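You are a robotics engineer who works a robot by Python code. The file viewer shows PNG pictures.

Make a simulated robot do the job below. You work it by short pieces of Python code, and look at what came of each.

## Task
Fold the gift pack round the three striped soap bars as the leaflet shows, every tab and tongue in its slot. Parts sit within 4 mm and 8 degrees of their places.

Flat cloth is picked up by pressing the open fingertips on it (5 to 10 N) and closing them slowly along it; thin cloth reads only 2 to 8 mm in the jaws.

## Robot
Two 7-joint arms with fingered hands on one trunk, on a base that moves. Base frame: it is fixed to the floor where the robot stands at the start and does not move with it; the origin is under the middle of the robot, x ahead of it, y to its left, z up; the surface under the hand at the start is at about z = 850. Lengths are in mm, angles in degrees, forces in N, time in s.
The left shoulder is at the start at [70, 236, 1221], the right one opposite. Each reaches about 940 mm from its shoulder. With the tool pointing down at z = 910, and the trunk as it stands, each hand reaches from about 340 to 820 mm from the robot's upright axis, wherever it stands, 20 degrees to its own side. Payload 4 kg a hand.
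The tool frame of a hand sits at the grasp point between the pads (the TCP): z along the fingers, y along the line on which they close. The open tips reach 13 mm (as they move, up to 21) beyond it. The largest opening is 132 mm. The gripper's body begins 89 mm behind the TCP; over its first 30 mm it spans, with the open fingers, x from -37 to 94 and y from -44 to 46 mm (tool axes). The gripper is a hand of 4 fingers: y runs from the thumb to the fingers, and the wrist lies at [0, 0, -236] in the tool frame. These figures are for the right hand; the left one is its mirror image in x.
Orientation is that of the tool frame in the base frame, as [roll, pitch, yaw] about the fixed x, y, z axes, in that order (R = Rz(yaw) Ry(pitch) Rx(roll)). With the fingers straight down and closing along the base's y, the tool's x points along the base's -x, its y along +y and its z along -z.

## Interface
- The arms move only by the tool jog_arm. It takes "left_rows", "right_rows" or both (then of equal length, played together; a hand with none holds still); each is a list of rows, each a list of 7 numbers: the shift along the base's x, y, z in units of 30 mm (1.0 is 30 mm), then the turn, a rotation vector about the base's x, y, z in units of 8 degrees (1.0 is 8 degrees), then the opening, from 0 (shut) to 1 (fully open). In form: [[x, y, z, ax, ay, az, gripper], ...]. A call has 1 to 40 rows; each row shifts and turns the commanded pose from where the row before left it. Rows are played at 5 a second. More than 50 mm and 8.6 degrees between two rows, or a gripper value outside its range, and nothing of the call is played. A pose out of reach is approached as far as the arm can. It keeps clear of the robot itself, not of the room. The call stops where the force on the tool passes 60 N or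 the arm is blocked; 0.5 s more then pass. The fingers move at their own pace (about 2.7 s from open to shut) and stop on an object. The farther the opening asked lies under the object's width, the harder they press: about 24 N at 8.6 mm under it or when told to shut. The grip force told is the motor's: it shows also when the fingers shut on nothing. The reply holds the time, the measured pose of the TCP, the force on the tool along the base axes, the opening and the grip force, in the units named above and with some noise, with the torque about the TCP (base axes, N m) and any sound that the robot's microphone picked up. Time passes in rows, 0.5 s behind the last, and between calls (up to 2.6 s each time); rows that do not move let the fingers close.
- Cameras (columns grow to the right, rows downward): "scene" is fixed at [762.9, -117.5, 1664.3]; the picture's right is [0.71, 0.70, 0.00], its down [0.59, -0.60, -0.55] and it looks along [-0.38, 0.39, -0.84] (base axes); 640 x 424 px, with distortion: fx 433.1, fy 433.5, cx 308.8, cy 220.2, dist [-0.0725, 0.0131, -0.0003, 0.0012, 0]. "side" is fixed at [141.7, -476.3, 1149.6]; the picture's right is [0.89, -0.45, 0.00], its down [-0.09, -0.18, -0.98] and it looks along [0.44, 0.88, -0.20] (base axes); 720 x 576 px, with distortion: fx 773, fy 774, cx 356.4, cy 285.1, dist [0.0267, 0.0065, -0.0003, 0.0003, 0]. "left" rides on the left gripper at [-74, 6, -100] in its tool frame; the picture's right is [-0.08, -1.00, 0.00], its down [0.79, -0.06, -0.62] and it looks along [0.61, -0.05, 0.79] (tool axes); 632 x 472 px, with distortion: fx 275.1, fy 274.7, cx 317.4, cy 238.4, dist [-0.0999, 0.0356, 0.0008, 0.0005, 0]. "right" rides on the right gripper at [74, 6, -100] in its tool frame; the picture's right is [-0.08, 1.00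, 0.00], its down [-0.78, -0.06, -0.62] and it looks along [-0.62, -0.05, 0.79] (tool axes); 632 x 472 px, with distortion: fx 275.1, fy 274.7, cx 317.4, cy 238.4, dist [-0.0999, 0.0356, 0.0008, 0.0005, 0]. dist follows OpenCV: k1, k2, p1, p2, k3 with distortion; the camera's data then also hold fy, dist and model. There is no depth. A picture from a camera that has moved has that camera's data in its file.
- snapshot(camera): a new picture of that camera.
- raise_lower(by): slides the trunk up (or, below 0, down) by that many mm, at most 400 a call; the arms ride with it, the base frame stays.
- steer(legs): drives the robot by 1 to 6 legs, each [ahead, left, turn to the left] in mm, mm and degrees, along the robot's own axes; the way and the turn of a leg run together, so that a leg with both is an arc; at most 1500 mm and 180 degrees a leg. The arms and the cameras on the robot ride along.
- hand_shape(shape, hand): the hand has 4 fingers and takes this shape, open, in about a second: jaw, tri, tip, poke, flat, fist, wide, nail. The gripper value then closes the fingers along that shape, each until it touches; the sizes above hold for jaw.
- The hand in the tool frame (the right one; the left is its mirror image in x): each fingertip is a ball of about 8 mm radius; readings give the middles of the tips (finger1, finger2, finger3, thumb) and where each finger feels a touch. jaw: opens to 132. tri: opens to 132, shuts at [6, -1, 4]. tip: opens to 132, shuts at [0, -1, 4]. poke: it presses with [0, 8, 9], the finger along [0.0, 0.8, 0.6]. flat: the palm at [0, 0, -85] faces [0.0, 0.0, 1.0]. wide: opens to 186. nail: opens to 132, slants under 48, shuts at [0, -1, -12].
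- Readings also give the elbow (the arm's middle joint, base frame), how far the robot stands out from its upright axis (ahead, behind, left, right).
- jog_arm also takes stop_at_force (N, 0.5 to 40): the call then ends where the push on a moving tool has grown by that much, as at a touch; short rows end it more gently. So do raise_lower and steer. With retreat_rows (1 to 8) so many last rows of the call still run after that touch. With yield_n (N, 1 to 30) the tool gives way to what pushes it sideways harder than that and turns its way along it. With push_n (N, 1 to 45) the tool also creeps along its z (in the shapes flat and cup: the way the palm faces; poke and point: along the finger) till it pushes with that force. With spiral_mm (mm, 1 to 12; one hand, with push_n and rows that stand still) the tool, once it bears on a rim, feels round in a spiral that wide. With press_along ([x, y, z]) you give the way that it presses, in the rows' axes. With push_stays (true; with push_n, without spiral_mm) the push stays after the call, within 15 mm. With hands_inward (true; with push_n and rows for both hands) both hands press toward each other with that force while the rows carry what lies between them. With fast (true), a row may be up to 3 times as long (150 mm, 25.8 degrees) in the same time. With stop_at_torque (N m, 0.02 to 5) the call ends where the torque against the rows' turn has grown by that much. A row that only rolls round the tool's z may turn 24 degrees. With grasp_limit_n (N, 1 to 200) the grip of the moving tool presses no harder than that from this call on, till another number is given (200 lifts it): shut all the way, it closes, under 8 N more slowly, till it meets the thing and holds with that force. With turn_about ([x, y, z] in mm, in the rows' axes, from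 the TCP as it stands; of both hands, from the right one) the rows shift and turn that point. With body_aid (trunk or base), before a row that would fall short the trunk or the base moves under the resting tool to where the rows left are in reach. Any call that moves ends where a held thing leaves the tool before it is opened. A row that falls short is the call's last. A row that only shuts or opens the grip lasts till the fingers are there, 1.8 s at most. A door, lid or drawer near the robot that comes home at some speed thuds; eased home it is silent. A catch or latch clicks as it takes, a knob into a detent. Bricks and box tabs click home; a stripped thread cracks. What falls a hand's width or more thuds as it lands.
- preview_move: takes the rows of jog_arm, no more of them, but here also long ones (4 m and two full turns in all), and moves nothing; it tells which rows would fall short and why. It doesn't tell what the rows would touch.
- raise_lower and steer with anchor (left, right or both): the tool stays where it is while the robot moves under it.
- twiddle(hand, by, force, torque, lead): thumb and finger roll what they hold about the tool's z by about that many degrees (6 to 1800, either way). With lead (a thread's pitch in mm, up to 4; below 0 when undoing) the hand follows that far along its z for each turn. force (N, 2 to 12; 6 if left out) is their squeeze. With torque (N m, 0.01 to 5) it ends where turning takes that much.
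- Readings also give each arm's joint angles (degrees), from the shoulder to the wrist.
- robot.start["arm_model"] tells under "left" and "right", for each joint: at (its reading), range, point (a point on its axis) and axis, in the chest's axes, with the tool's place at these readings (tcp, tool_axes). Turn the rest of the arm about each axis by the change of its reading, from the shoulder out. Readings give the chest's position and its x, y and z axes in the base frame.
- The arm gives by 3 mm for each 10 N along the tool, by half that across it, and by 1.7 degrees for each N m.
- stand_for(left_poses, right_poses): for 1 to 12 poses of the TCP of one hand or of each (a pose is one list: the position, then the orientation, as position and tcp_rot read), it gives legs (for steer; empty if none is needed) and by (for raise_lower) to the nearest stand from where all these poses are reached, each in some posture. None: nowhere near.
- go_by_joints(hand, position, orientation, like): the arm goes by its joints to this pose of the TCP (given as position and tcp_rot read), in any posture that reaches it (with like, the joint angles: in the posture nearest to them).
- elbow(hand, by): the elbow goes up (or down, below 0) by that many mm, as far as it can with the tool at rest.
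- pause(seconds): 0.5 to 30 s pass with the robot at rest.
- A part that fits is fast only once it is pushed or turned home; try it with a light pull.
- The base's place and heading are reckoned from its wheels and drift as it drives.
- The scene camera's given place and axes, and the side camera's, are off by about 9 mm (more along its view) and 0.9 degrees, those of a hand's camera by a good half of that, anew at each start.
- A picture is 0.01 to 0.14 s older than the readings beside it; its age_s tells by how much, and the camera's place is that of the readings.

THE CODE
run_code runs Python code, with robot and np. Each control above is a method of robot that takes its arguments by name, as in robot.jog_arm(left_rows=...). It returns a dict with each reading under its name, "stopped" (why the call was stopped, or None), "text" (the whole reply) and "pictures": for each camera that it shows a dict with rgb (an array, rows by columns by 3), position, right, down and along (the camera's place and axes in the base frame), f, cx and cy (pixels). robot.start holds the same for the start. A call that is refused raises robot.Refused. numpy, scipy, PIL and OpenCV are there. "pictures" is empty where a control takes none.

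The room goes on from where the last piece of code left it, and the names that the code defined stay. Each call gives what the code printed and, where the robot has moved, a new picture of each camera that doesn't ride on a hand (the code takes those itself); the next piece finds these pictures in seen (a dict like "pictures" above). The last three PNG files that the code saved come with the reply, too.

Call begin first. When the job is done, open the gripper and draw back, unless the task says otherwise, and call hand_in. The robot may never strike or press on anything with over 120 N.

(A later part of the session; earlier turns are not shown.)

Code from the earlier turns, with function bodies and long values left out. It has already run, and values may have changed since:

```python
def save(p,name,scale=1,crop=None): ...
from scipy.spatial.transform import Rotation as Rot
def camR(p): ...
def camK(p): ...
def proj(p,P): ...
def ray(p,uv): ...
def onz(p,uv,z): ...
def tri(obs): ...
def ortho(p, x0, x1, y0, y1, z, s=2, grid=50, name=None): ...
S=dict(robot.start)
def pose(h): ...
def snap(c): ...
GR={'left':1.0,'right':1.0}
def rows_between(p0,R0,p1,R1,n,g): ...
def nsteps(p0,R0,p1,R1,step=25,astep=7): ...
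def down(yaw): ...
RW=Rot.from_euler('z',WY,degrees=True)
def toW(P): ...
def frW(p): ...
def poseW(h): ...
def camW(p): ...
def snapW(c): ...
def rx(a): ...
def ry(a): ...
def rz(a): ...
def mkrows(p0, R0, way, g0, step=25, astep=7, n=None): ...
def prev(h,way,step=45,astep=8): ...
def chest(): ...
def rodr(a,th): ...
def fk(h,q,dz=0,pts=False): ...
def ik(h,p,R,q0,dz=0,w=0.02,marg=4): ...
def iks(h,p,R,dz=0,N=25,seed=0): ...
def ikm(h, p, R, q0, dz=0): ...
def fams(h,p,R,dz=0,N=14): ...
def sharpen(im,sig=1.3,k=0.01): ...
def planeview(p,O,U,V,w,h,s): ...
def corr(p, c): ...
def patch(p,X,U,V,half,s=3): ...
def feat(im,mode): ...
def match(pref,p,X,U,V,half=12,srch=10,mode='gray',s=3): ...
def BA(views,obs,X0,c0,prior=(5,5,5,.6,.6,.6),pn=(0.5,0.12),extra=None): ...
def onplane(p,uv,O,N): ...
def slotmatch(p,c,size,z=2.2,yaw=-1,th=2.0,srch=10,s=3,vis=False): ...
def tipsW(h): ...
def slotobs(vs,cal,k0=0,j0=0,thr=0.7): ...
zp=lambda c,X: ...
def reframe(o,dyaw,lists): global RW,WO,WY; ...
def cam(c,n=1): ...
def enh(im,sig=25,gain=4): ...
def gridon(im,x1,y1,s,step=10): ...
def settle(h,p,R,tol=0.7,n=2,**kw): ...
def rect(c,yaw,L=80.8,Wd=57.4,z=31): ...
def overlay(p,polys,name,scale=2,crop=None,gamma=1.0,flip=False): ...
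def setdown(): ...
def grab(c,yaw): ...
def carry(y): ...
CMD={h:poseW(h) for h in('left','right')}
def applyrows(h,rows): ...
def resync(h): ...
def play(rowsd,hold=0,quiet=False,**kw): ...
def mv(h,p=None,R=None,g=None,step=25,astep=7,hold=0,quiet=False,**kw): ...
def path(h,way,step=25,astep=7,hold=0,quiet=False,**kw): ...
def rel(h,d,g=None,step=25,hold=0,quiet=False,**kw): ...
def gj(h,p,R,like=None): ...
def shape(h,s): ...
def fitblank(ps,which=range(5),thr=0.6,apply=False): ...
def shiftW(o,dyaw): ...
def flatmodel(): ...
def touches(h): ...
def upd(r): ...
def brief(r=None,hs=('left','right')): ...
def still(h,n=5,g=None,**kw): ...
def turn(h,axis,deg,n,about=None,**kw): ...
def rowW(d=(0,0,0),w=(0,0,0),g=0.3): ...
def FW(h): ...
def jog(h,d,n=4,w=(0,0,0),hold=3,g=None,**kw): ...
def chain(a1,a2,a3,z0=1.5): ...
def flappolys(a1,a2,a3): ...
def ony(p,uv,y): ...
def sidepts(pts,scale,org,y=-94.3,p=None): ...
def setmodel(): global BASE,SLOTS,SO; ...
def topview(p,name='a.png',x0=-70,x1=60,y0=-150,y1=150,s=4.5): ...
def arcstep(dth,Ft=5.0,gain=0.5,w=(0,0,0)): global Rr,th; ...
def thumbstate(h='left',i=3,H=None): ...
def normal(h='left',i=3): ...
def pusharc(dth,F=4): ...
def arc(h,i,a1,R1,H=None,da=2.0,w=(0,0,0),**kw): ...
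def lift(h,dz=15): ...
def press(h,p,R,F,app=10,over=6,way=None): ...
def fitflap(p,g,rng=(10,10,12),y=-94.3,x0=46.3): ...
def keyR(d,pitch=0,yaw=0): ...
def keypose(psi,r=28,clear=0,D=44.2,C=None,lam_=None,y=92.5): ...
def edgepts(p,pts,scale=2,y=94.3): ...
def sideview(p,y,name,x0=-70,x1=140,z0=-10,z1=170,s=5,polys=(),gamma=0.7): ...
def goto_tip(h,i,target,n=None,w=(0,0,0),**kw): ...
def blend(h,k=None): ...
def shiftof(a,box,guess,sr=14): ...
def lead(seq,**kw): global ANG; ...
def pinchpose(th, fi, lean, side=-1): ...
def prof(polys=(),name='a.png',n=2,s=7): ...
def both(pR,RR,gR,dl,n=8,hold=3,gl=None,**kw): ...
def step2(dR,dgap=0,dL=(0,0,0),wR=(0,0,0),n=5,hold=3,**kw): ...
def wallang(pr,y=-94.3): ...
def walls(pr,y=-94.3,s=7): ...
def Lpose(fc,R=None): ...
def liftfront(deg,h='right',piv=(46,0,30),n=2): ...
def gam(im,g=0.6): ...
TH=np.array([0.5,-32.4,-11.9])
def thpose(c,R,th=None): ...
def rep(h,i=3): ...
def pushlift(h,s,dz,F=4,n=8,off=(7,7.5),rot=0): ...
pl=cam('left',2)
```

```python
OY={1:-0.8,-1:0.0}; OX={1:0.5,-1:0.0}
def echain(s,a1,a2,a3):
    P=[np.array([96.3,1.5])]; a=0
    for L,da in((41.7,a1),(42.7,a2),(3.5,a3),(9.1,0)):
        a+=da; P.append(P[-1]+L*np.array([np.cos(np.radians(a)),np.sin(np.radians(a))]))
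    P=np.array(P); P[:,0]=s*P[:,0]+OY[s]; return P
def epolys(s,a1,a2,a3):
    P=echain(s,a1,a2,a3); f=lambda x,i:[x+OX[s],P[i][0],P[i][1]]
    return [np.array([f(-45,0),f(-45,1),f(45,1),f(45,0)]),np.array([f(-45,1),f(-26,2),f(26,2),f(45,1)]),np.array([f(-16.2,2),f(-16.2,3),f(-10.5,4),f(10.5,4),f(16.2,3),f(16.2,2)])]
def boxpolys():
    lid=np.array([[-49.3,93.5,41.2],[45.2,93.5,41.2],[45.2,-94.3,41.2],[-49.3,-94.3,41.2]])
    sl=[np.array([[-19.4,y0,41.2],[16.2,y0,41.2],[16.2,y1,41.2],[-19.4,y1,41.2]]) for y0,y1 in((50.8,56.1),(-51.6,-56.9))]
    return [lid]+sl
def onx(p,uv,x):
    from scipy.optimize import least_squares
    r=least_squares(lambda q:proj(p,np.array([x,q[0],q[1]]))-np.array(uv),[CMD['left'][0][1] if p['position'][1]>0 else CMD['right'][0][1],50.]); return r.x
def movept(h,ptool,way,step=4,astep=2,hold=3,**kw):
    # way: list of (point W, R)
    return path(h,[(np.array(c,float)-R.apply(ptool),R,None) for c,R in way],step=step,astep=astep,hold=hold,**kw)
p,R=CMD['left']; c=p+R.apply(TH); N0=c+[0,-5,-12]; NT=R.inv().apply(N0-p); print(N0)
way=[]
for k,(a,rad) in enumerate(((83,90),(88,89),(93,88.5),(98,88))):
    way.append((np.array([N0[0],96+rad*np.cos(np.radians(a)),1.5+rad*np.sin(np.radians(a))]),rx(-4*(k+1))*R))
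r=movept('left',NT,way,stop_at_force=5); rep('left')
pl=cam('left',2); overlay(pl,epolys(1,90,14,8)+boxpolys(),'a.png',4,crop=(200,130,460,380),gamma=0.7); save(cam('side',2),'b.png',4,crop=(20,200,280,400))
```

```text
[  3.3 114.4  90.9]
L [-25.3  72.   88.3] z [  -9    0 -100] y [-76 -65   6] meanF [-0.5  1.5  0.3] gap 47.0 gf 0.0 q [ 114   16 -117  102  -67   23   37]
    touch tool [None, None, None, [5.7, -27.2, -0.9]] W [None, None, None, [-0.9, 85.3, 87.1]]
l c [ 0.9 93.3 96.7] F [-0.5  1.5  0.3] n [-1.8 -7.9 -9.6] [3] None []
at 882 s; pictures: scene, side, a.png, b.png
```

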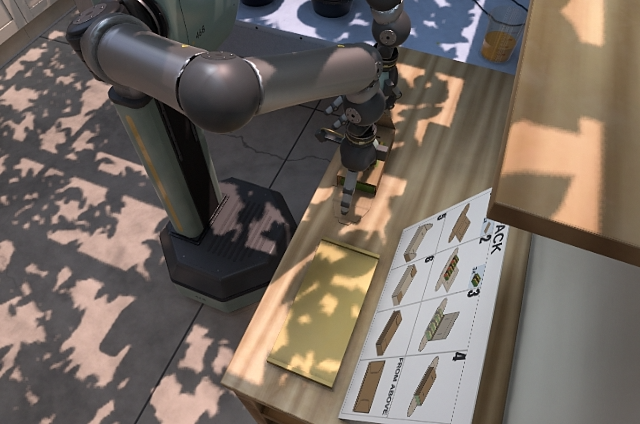

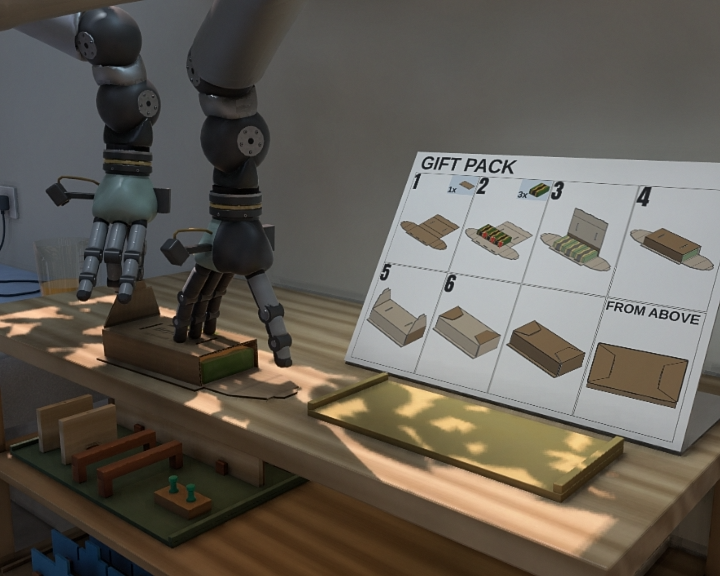

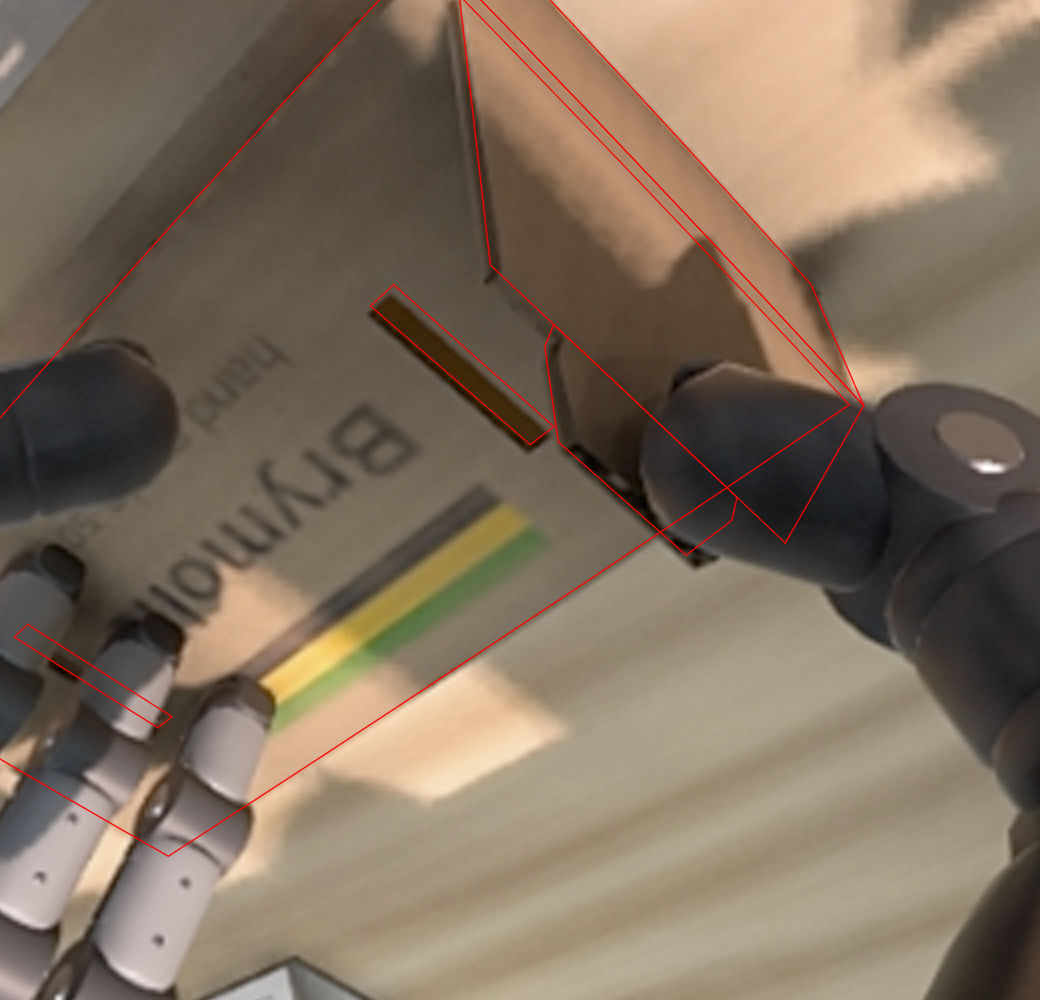

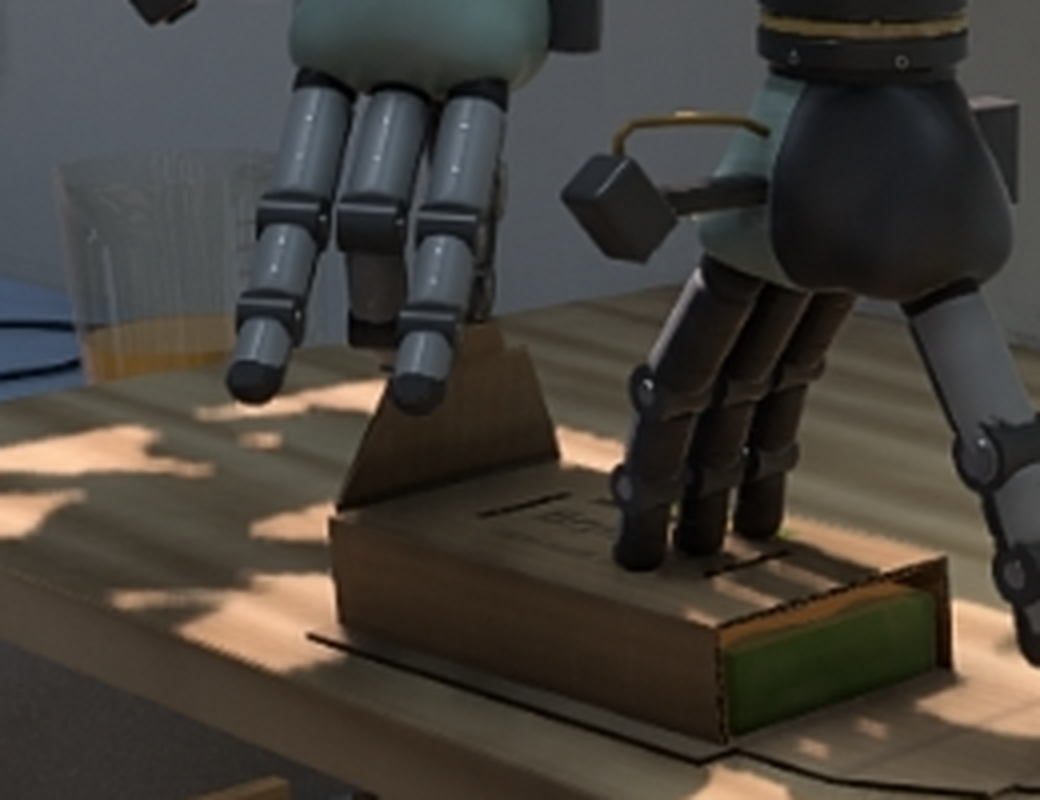

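```python
r=still('left',4,quiet=True)
p,R=CMD['left']
way=[(np.array([N0[0],96+88.5*np.cos(np.radians(a)),1.5+88.5*np.sin(np.radians(a))]),R) for a in (90,82,74,66,58,52)]
r=movept('left',NT,way,step=6); rep('left')
r=jog('left',(0,12,35),n=4,hold=1,quiet=True)
r=mv('left',(0,140,135),down(180),step=15,hold=2)
shape('left','jaw'); GR['left']=1.0
pl=cam('left',2); overlay(pl,epolys(1,66,3,0)+boxpolys(),'a.png',4,crop=(170,80,460,330),gamma=0.7)
ps=cam('side',2); overlay(ps,epolys(1,66,3,0),'b.png',6,crop=(50,250,220,400))
```

```text
L [-23.1 137.6  72.1] z [  -9    0 -100] y [-76 -65   6] meanF [-0.3  0.2 -0. ] gap 42.8 gf 0.0 q [ 114   25 -121  107  -65   20   32]
l c [  2.5 158.6  82.3] F [-0.3  0.2 -0. ] n None [] None []
L [ -0.5 140.4 133.2] z [   0    0 -100] y [   0 -100    0] meanF [-0.2  0.3  0.4] gap 42.8 gf 0.0 q [ 120   27 -117  107  -70   21   80]
at 892 s; pictures: scene, side, a.png, b.png
```

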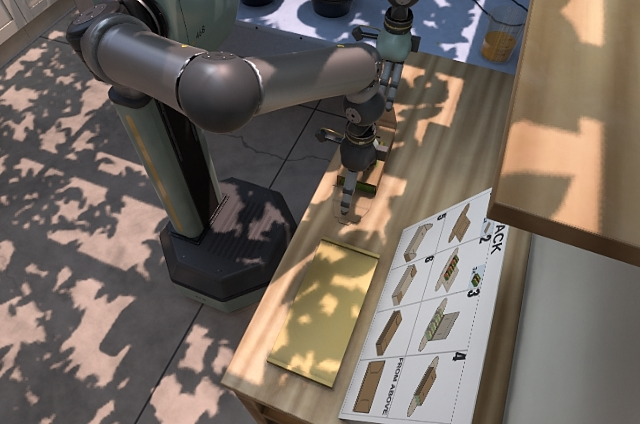

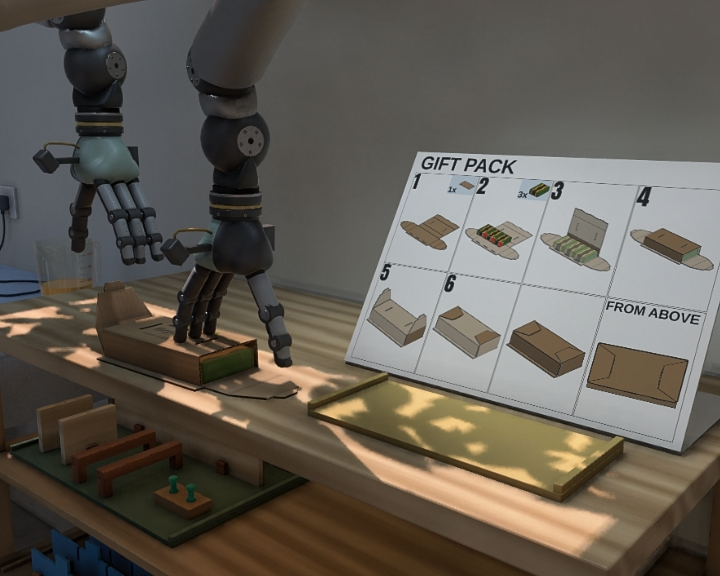

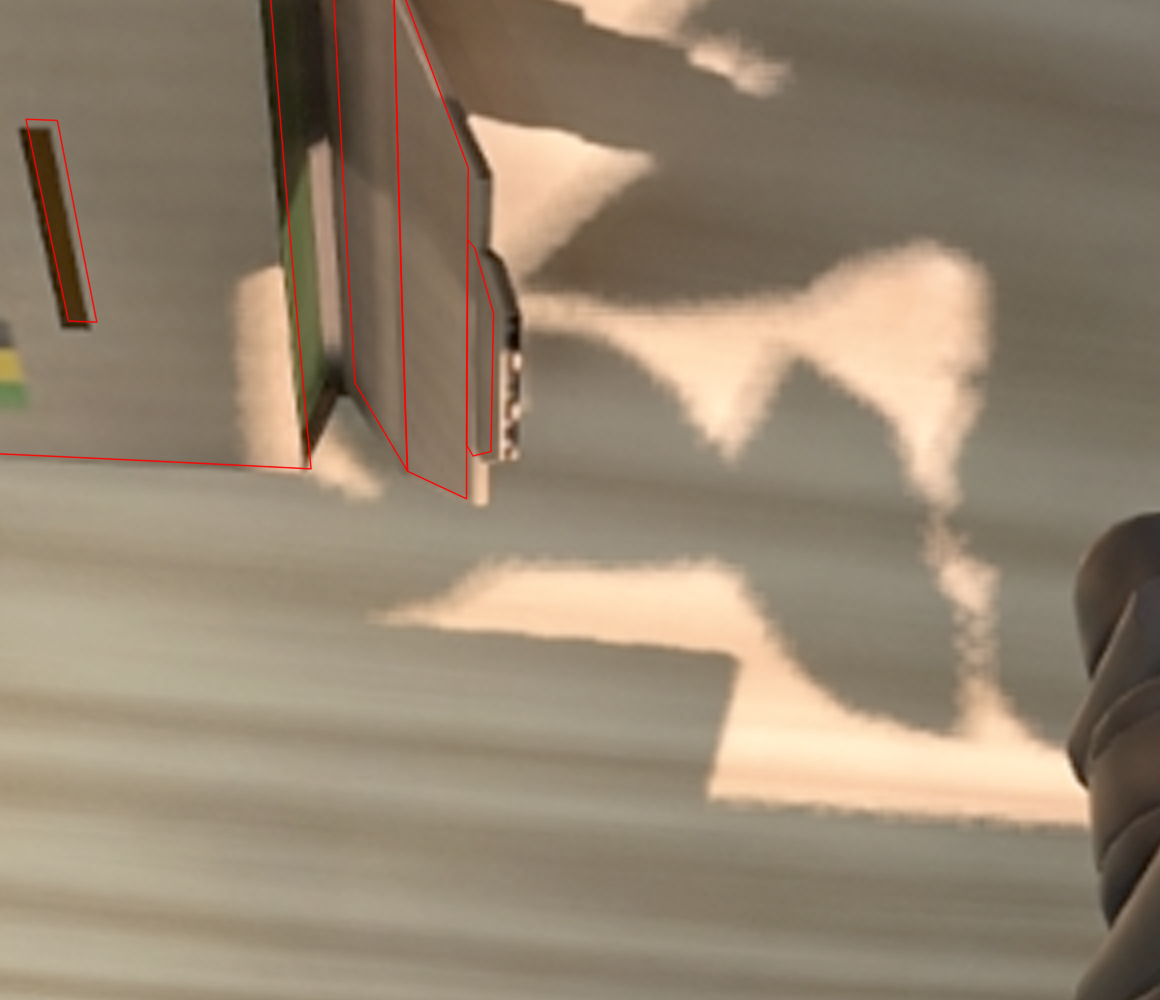

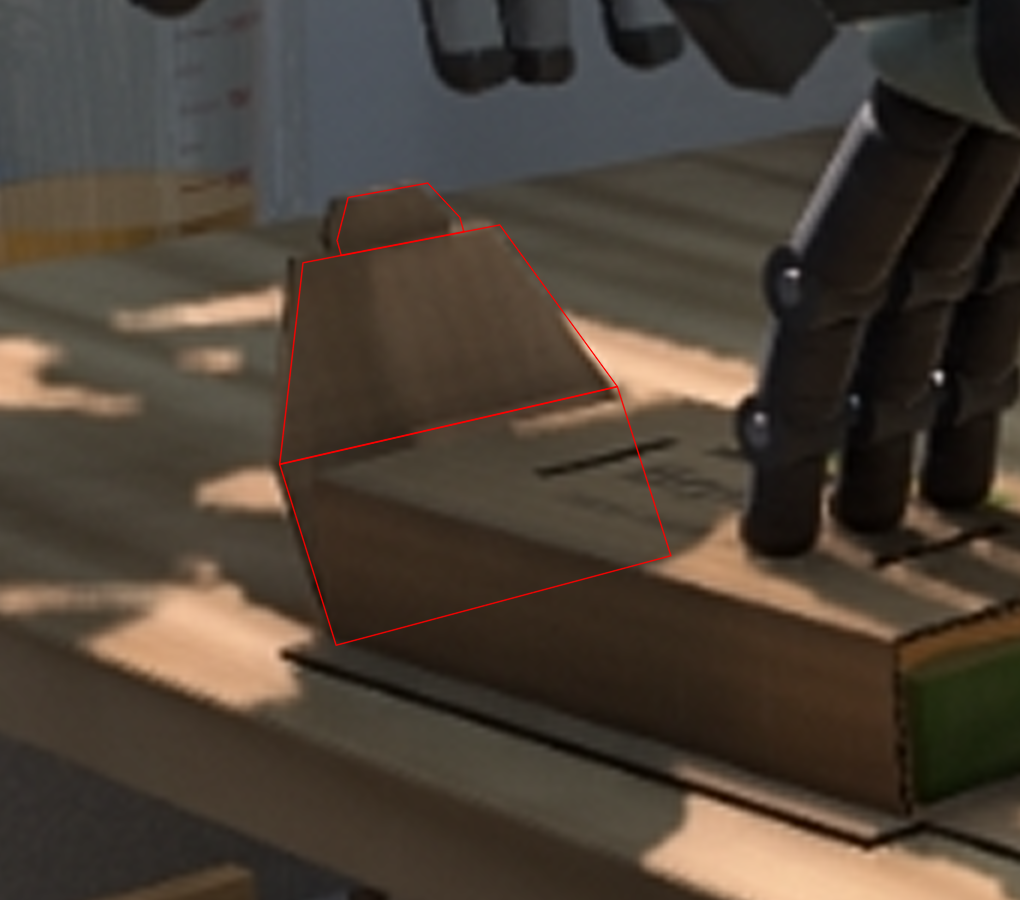

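```python
Rh=rx(-12)*down(180)
way=[((-2,114,120),Rh,0.66),((-2,114,47),Rh,0.66)]
t=prev('left',way+[((-2,56,47),Rh,0.66)])
r=mv('left',(-2,114,125),Rh,g=0.66,hold=5,quiet=True)
r=mv('left',(-2,114,47),Rh,step=8,stop_at_force=3)
r=mv('left',(-2,57,47),Rh,step=4,stop_at_force=5,hold=3); print(tipsW('left').round(1))
ps=cam('side',2); overlay(ps,epolys(1,90,0,0),'b.png',5,crop=(50,200,260,400))
pl=cam('left',2); overlay(pl,epolys(1,90,0,0)+boxpolys(),'a.png',2,gamma=0.7)
```

```text
PREVIEW 6 rows: every row is in reach
left fingertips at the last pose, as now bent (base frame): [[357.0, 438.0, 911.0], [376.0, 453.0, 907.0], [399.0, 458.0, 909.0], [318.0, 580.0, 879.0]]
L [ -1.9 113.8  46.9] z [  0 -21 -98] y [ -1 -98  21] F [ 0.2 -0.3 -0.1] gap 87.4 gf 0.0 q [ 107   33 -118  108  -56   11   77]
L [-3.4 55.2 46.1] z [  0 -21 -98] y [  0 -98  21] meanF [-0.3  1.4 -0.1] gap 87.5 gf 0.0 q [ 106   24 -115  104  -56   11   82]
    touch tool [None, None, None, [0.1, -46.0, 3.3]] W [None, None, None, [-3.1, 99.5, 33.3]]
[[-27.    3.9  52.3]
 [ -2.7   3.7  52. ]
 [ 19.9   3.7  52.2]
 [ -3.5 106.7  30.8]]
at 902 s; pictures: scene, side, b.png, a.png
```

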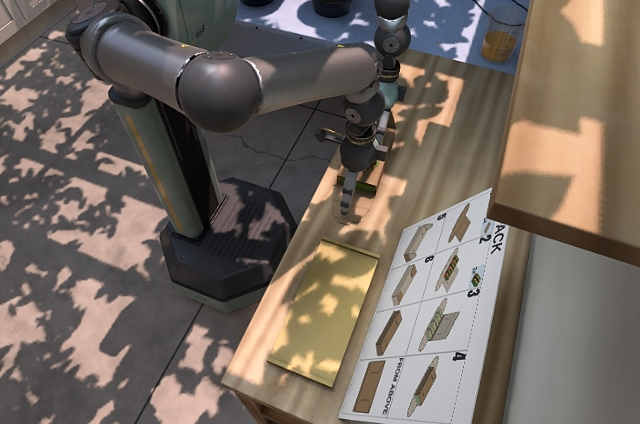

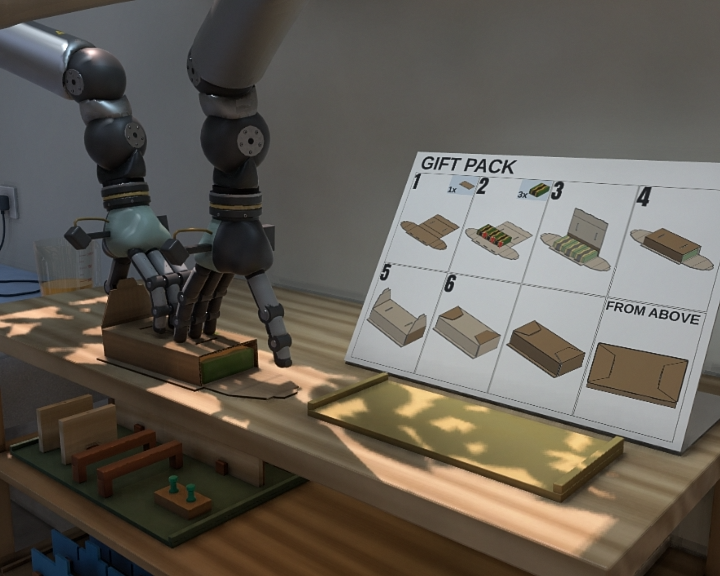

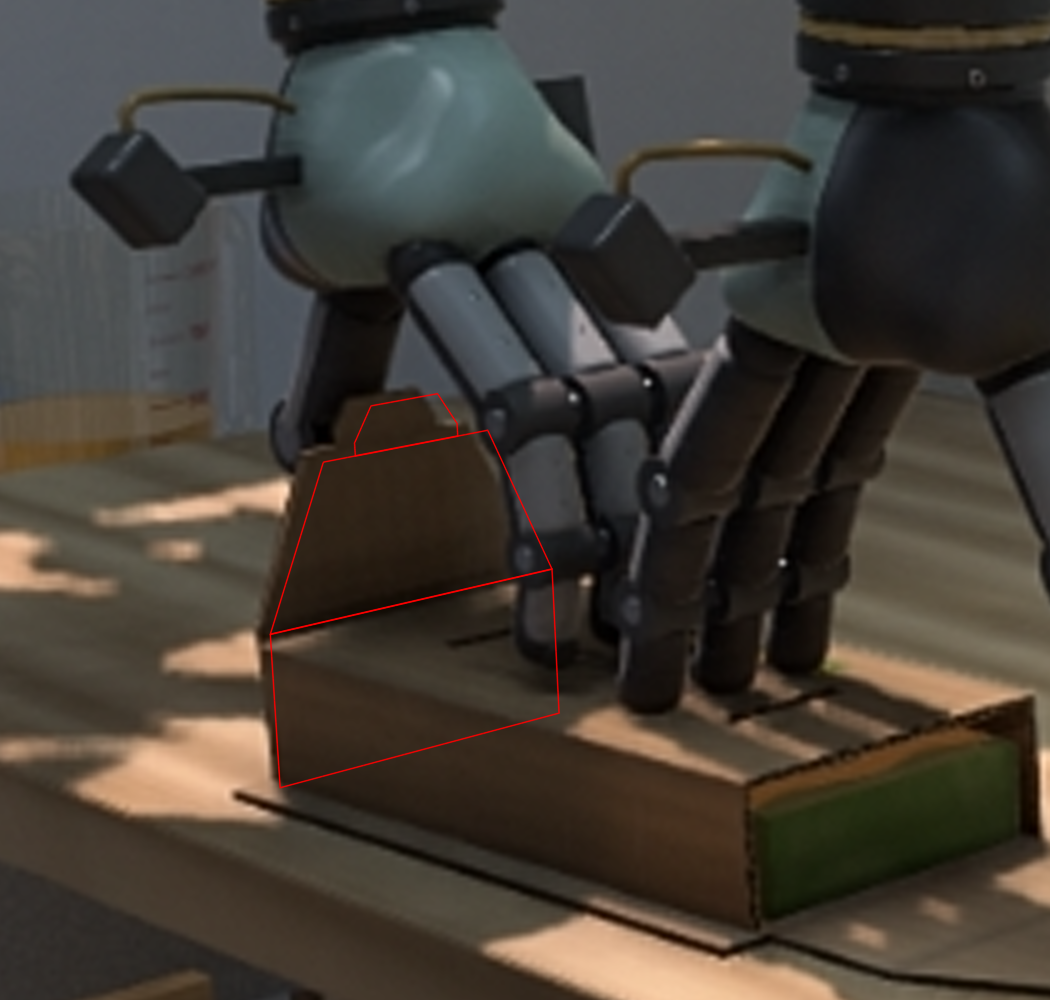

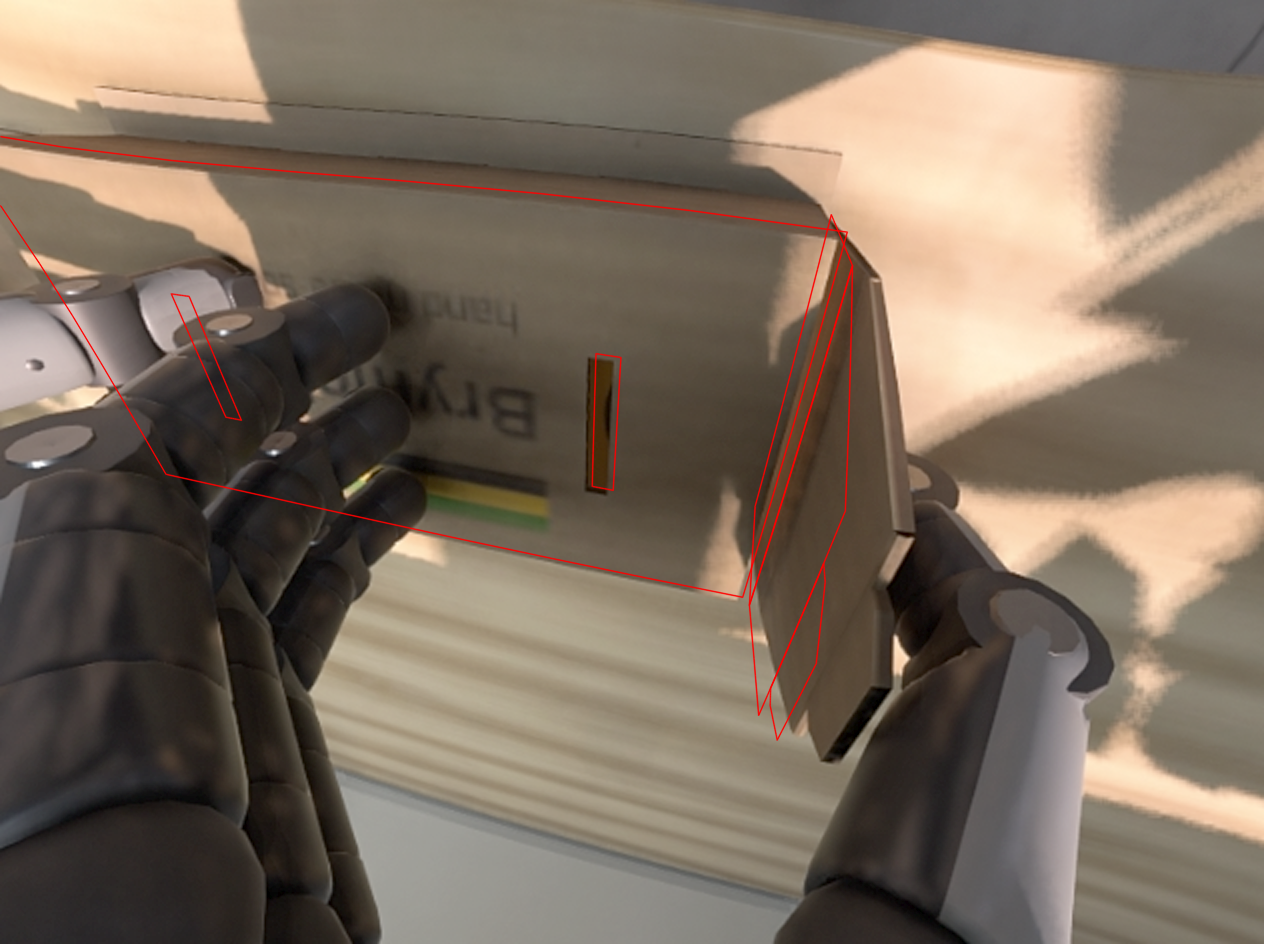

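```python
r=jog('left',(0,-1,-6),n=6,hold=0,stop_at_force=3,quiet=True)
r=still('left',12,push_n=15,push_stays=True,press_along=[0,0,-1]); print(tipsW('left').round(1))
resync('right')
r=upd(robot.jog_arm(right_rows=[rowW((0,0,3),g=1.0)]*4+[rowW((0,-4,10),g=1.0)]*4+[rowW(g=1.0)]*2)); resync('right'); brief()
shape('right','nail'); GR['right']=1.0
r=mv('right',(0,-175,85),down(0),g=0.34,hold=8)
print(np.array(S['right_fingertips']))
THr=np.array(S['right_fingertips'][3],float)
Rnr=down(50)*rx(-7); print(Rnr.as_matrix().round(2))
c0=np.array([2,-205,11.])
way=[(thpose(c0+[0,0,60],Rnr,THr),Rnr,0.34),(thpose(c0+[0,0,15],Rnr,THr),Rnr,0.34)]
t=prev('right',way)
pr=cam('right',2); overlay(pr,epolys(-1,0,0,0)+boxpolys(),'a.png',2,gamma=0.7)
```

```text
L [-2.8 54.2 40.8] z [  0 -24 -97] y [ -1 -97  24] meanF [-2.2  5.6 13.3] gap 86.8 gf 0.1 q [ 104   26 -115  104  -55   10   81]
    touch tool [[-24.0, 54.9, 14.0], [-0.5, 54.1, 14.0], [23.0, 53.1, 14.1], [-0.1, -45.7, 3.4]] W [[-27.1, -2.3, 40.0], [-3.6, -1.6, 39.9], [19.9, -0.8, 39.7], [-2.6, 97.9, 26.7]]
[[-26.5   3.2  48.2]
 [ -3.    2.2  48.4]
 [ 20.4   3.   48.5]
 [ -2.5 104.6  25.4]]
L [-1.4 54.  41.1] z [  0 -23 -97] y [ -1 -97  23] meanF [-2.4  4.9 14.4] gap 86.9 gf 0.1 q [ 104   25 -115  104  -55   10   81]
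    touch tool [[-21.9, 54.5, 14.0], [1.1, 53.8, 13.5], [24.0, 54.8, 14.0], [-0.2, -44.6, 4.9]] W [[-23.6, -2.1, 40.2], [-0.6, -1.4, 40.5], [22.3, -2.7, 40.3], [-1.2, 96.3, 25.9]]
R [  -1.9 -126.3   93.7] z [   0    0 -100] y [  0 100   0] meanF [0.  0.2 0. ] gap 131.7 gf 0.0 q [ 112   28 -115  105  -71   15   73]
R [  -2.  -176.5   84. ] z [   0    0 -100] y [  0 100   0] meanF [ 0.2 -0.  -0.1] gap 45.4 gf 0.1 q [ 113   34 -118  106  -70   14   67]
[[ 23.7 100.5 -11.4]
 [  0.4  28.2 -10.5]
 [-22.7  97.3  -8. ]
 [  0.1 -33.5  -9. ]]
[[-0.6 -0.8 -0.1]
 [-0.8  0.6  0.1]
 [ 0.   0.1 -1. ]]
PREVIEW 8 rows: every row is in reach
right fingertips at the last pose, as now bent (base frame): [[324.0, 295.0, 895.0], [400.0, 298.0, 886.0], [338.0, 339.0, 893.0], [458.0, 282.0, 878.0]]
at 913 s; pictures: scene, side, a.png
```

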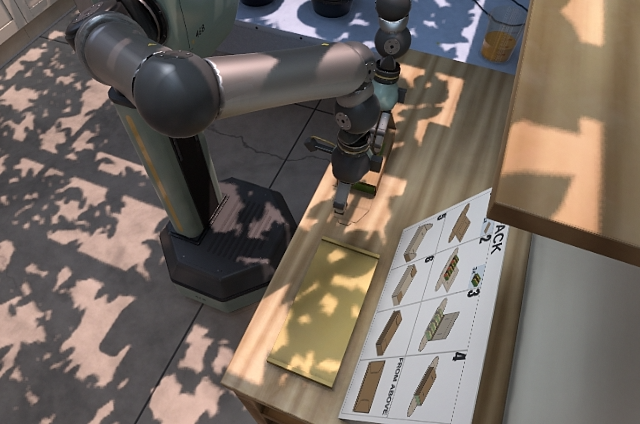

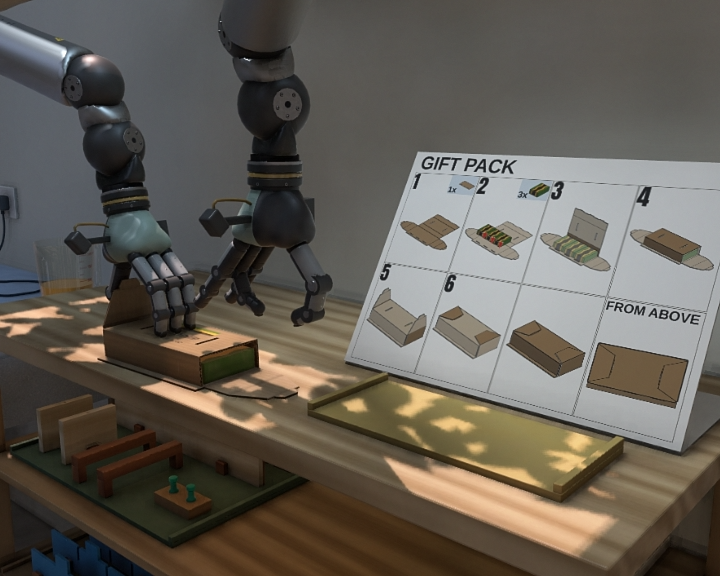

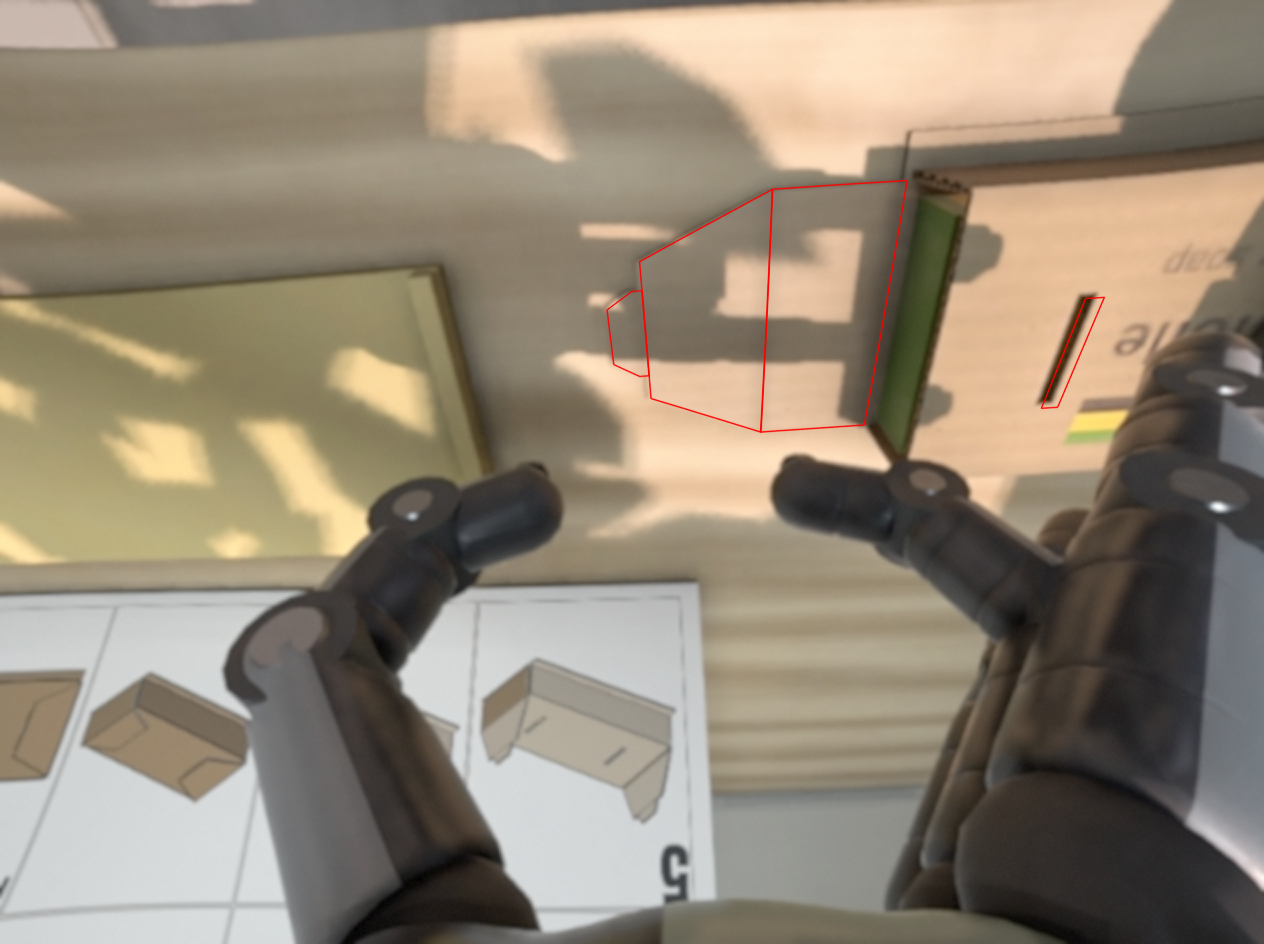

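```python
r=mv('right',(0,-175,85),down(0),g=0.31,hold=8,quiet=True); THr=np.array(S['right_fingertips'][3],float); print(THr,S['right_finger_gap'])
way=[(thpose(c0+[0,0,60],Rnr,THr),Rnr,0.31),(thpose(c0+[0,0,12],Rnr,THr),Rnr,0.31)]
r=path('right',way,step=15,hold=2); print(tipsW('right').round(1))
r=jog('right',(0,0,-16),n=12,hold=0,stop_at_force=2,quiet=True)
r=still('right',5,push_n=2,press_along=[0,0,-1],quiet=True); rep('right')
for i in range(8):
    r=jog('right',(0,1.5,0),n=2,quiet=True); rep('right')
    if FW('right')[1]<-4: break
pr=cam('right',2); save(pr,'a.png',4,crop=(170,150,430,380))
```

```text
[  0.4 -30.7 -11.6] 40.4
R [ -23.5 -186.2   15.5] z [ -9   8 -99] y [-76  64  12] meanF [ 0.1  0.  -0.4] gap 40.4 gf 0.0 q [ 109   36 -127  104  -60   15   14]
[[-114.3 -140.4   37.4]
 [ -44.2 -169.4   29.4]
 [ -86.4 -103.9   40.5]
 [   0.7 -206.9   23.2]]
r c [   1.  -206.7    9.2] F [-0.4 -0.6  1.6] n [ 0.7  1.  -8.6] [3] None []
r c [   2.9 -206.1    7.6] F [-1.4 -1.7  2.3] n [-1.7  4.4 -9.1] [3] None []
r c [   2.9 -205.8    7.7] F [-1.9 -4.1  1.8] n [-1.8  7.8 -8.6] [3] None []
at 925 s; pictures: scene, side, a.png
```

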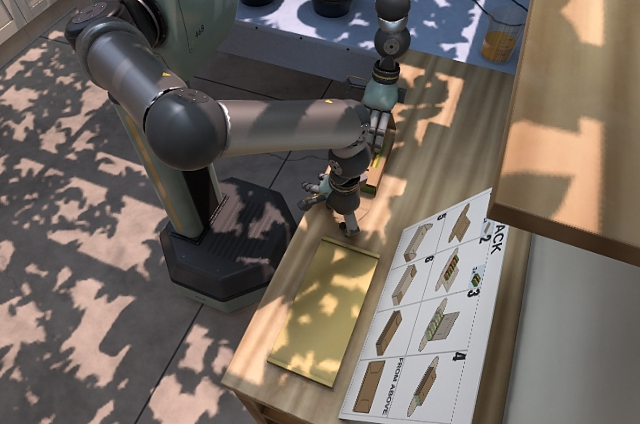

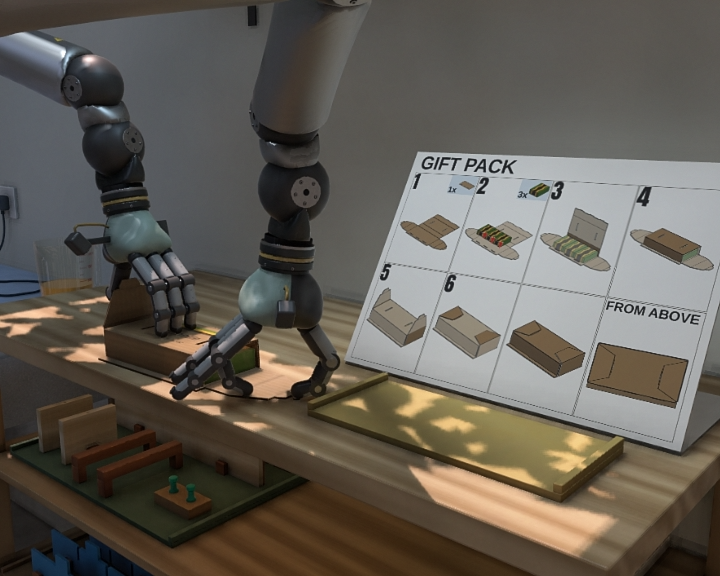

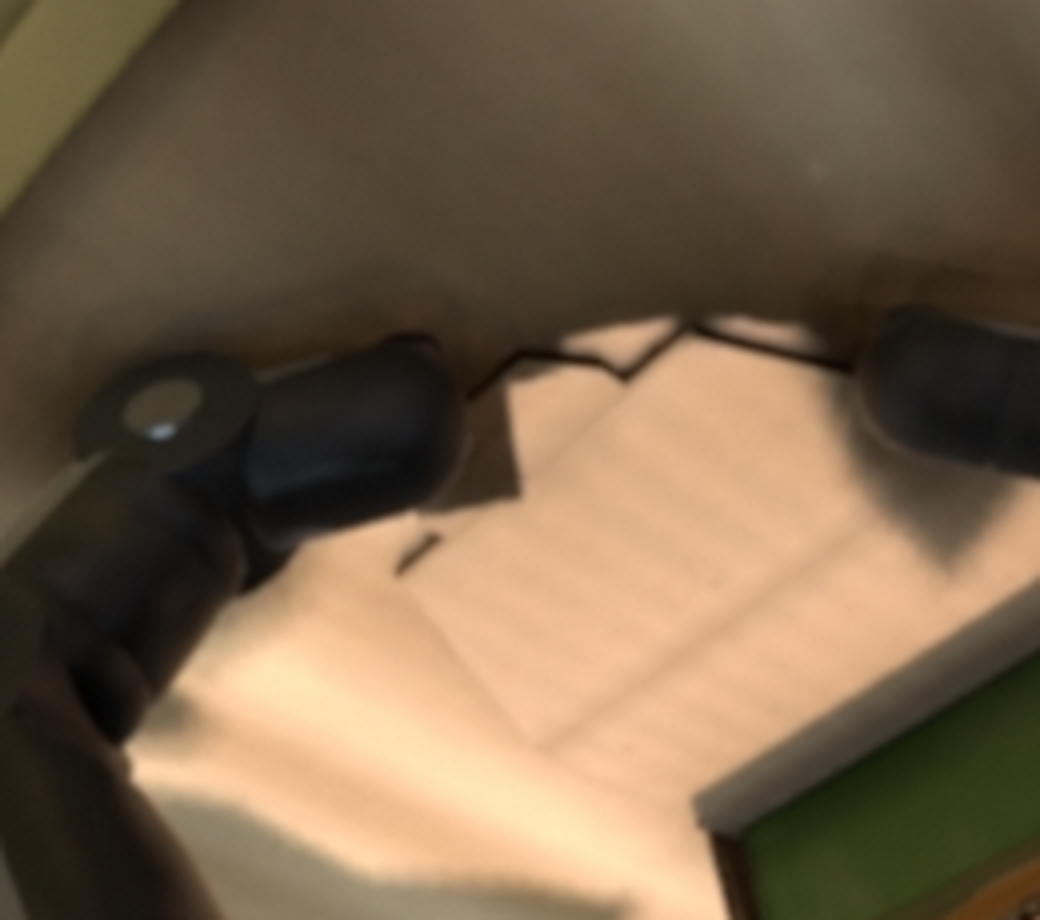

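```python
r=jog('right',(0,0.2,1.2),n=2,quiet=True); rep('right')
for i in range(3):
    r=pushlift('right',-1,4,4,n=6,off=(9,9))
    if np.linalg.norm(FW('right'))<1.0: break
r=jog('right',(0,-3,-1.5),n=4,quiet=True); rep('right')
r=jog('right',(0,-4,-3),n=3,quiet=True); rep('right')
pr=cam('right',2); save(pr,'a.png',4,crop=(170,150,430,380)); save(cam('side',3),'b.png',8,crop=(210,340,340,410))
```

```text
r c [   3.1 -205.9    7.6] F [-0.7 -5.6  1.2] n [-2.4  7.4 -8.1] [3] None []
th -1.6 R 101.0 Fr 4.0 Ft -0.1 r c [   2.4 -205.3   14.1] F [ 0.3 -4.  -0.2] n [-1.4  8.9 -7.9] [3] None []
th 2.0 R 100.4 Fr 3.7 Ft -0.3 r c [   2.9 -204.7   17.2] F [ 0.1 -3.7 -0.1] n [-1.1 10.4 -9.3] [3] None []
th 3.8 R 99.9 Fr 3.7 Ft -0.3 r c [   2.1 -204.8   22.3] F [-0.1 -3.7 -0.1] n [-1.6 10.  -9.9] [3] None []
r c [   2.6 -206.3   21.3] F [-0.1 -0.1  0.1] n None [] None []
r c [   2.6 -208.5   16.8] F [-0.1 -0.1 -0.1] n None [] None []
at 936 s; pictures: scene, side, a.png, b.png
```

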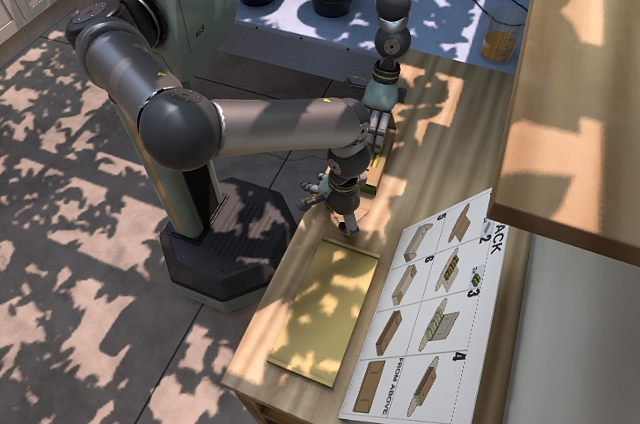

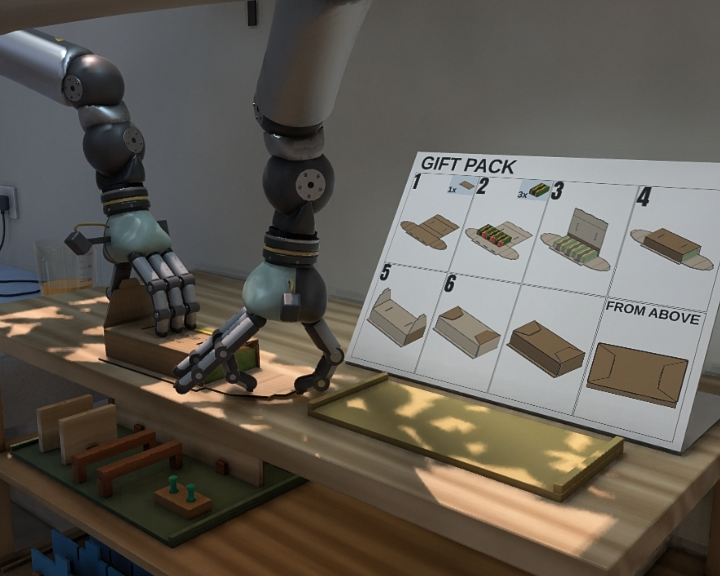

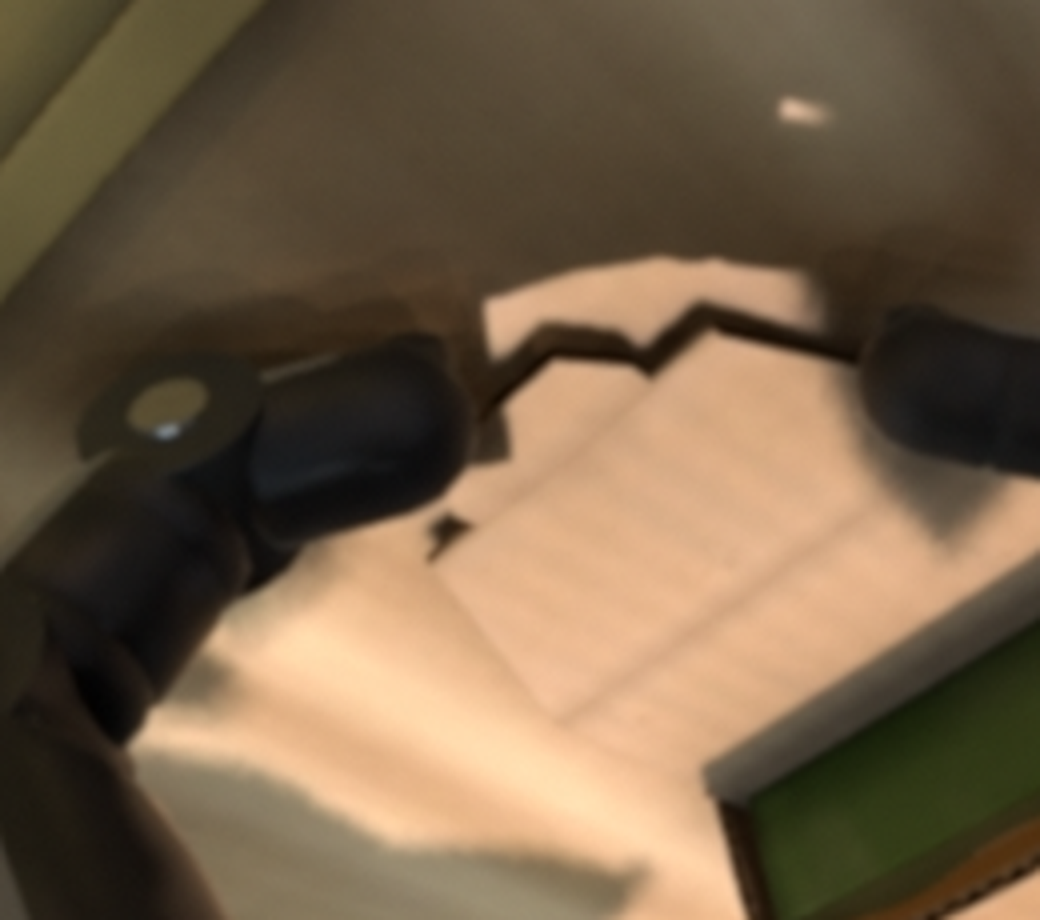

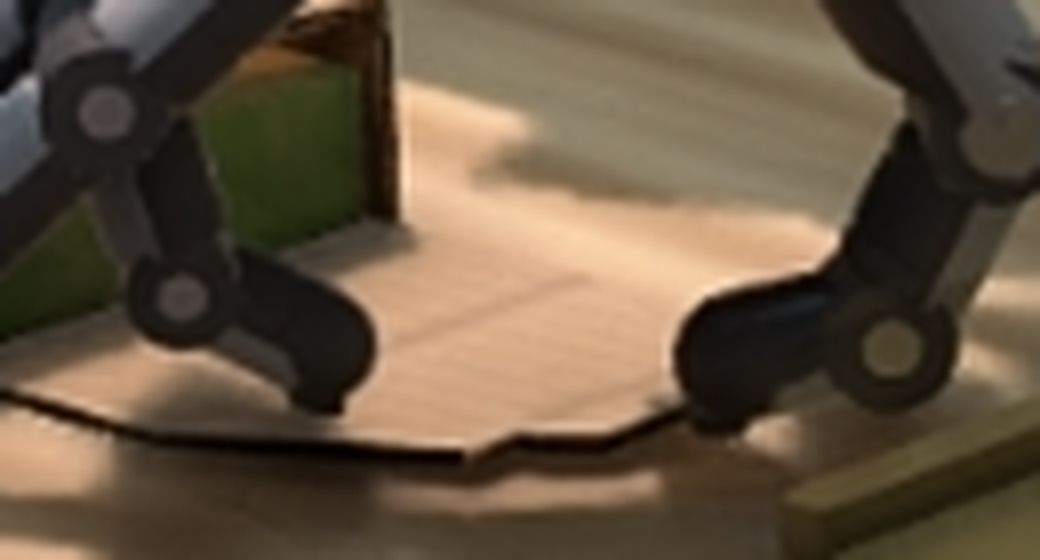

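```python
r=jog('right',(0,0,-11),n=10,hold=0,stop_at_force=2,quiet=True)
r=still('right',5,push_n=1.5,press_along=[0,0,-1],quiet=True); rep('right')
for i in range(9):
    r=jog('right',(0,1.5,0),n=2,quiet=True); rep('right')
    if FW('right')[1]<-3.2: break
for i in range(4):
    r=jog('right',(0,0.1,1.5),n=2,quiet=True); rep('right')
    if FW('right')[2]<0.2: break
pr=cam('right',2); save(pr,'a.png',4,crop=(170,150,430,380)); save(cam('side',3),'b.png',8,crop=(210,340,340,410))
```

```text
r c [   3.9 -209.2   10.3] F [0.1 0.  1.2] n [-0.4  0.  -9.8] [3] None []
r c [   3.6 -209.1   10.2] F [-0.2 -1.3  3. ] n [ -0.    0.3 -10.3] [3] None []
r c [   3.9 -208.7    8.8] F [-0.7 -1.   3.4] n [ 0.5  0.7 -9.8] [3] None []
r c [   4.3 -205.4    9.6] F [ 0.  -1.6  4.1] n [-0.4  0.5 -9.4] [3] None []
r c [   1.6 -203.9    9. ] F [ 0.1 -1.6  1.9] n [ 1.6  2.4 -7.4] [3] None []
r c [   1.7 -203.5    8.4] F [ 0.  -3.5  2.8] n [-0.1  4.4 -5.3] [3] None []
r c [   2.9 -203.3    9.1] F [ 0.1 -2.6  0.2] n [ 0.5  7.8 -3. ] [3] None []
r c [   2.6 -203.3   11. ] F [-0.1 -2.7 -0.3] n [-0.3  7.7 -3. ] [3] None []
at 948 s; pictures: scene, side, a.png, b.png
```

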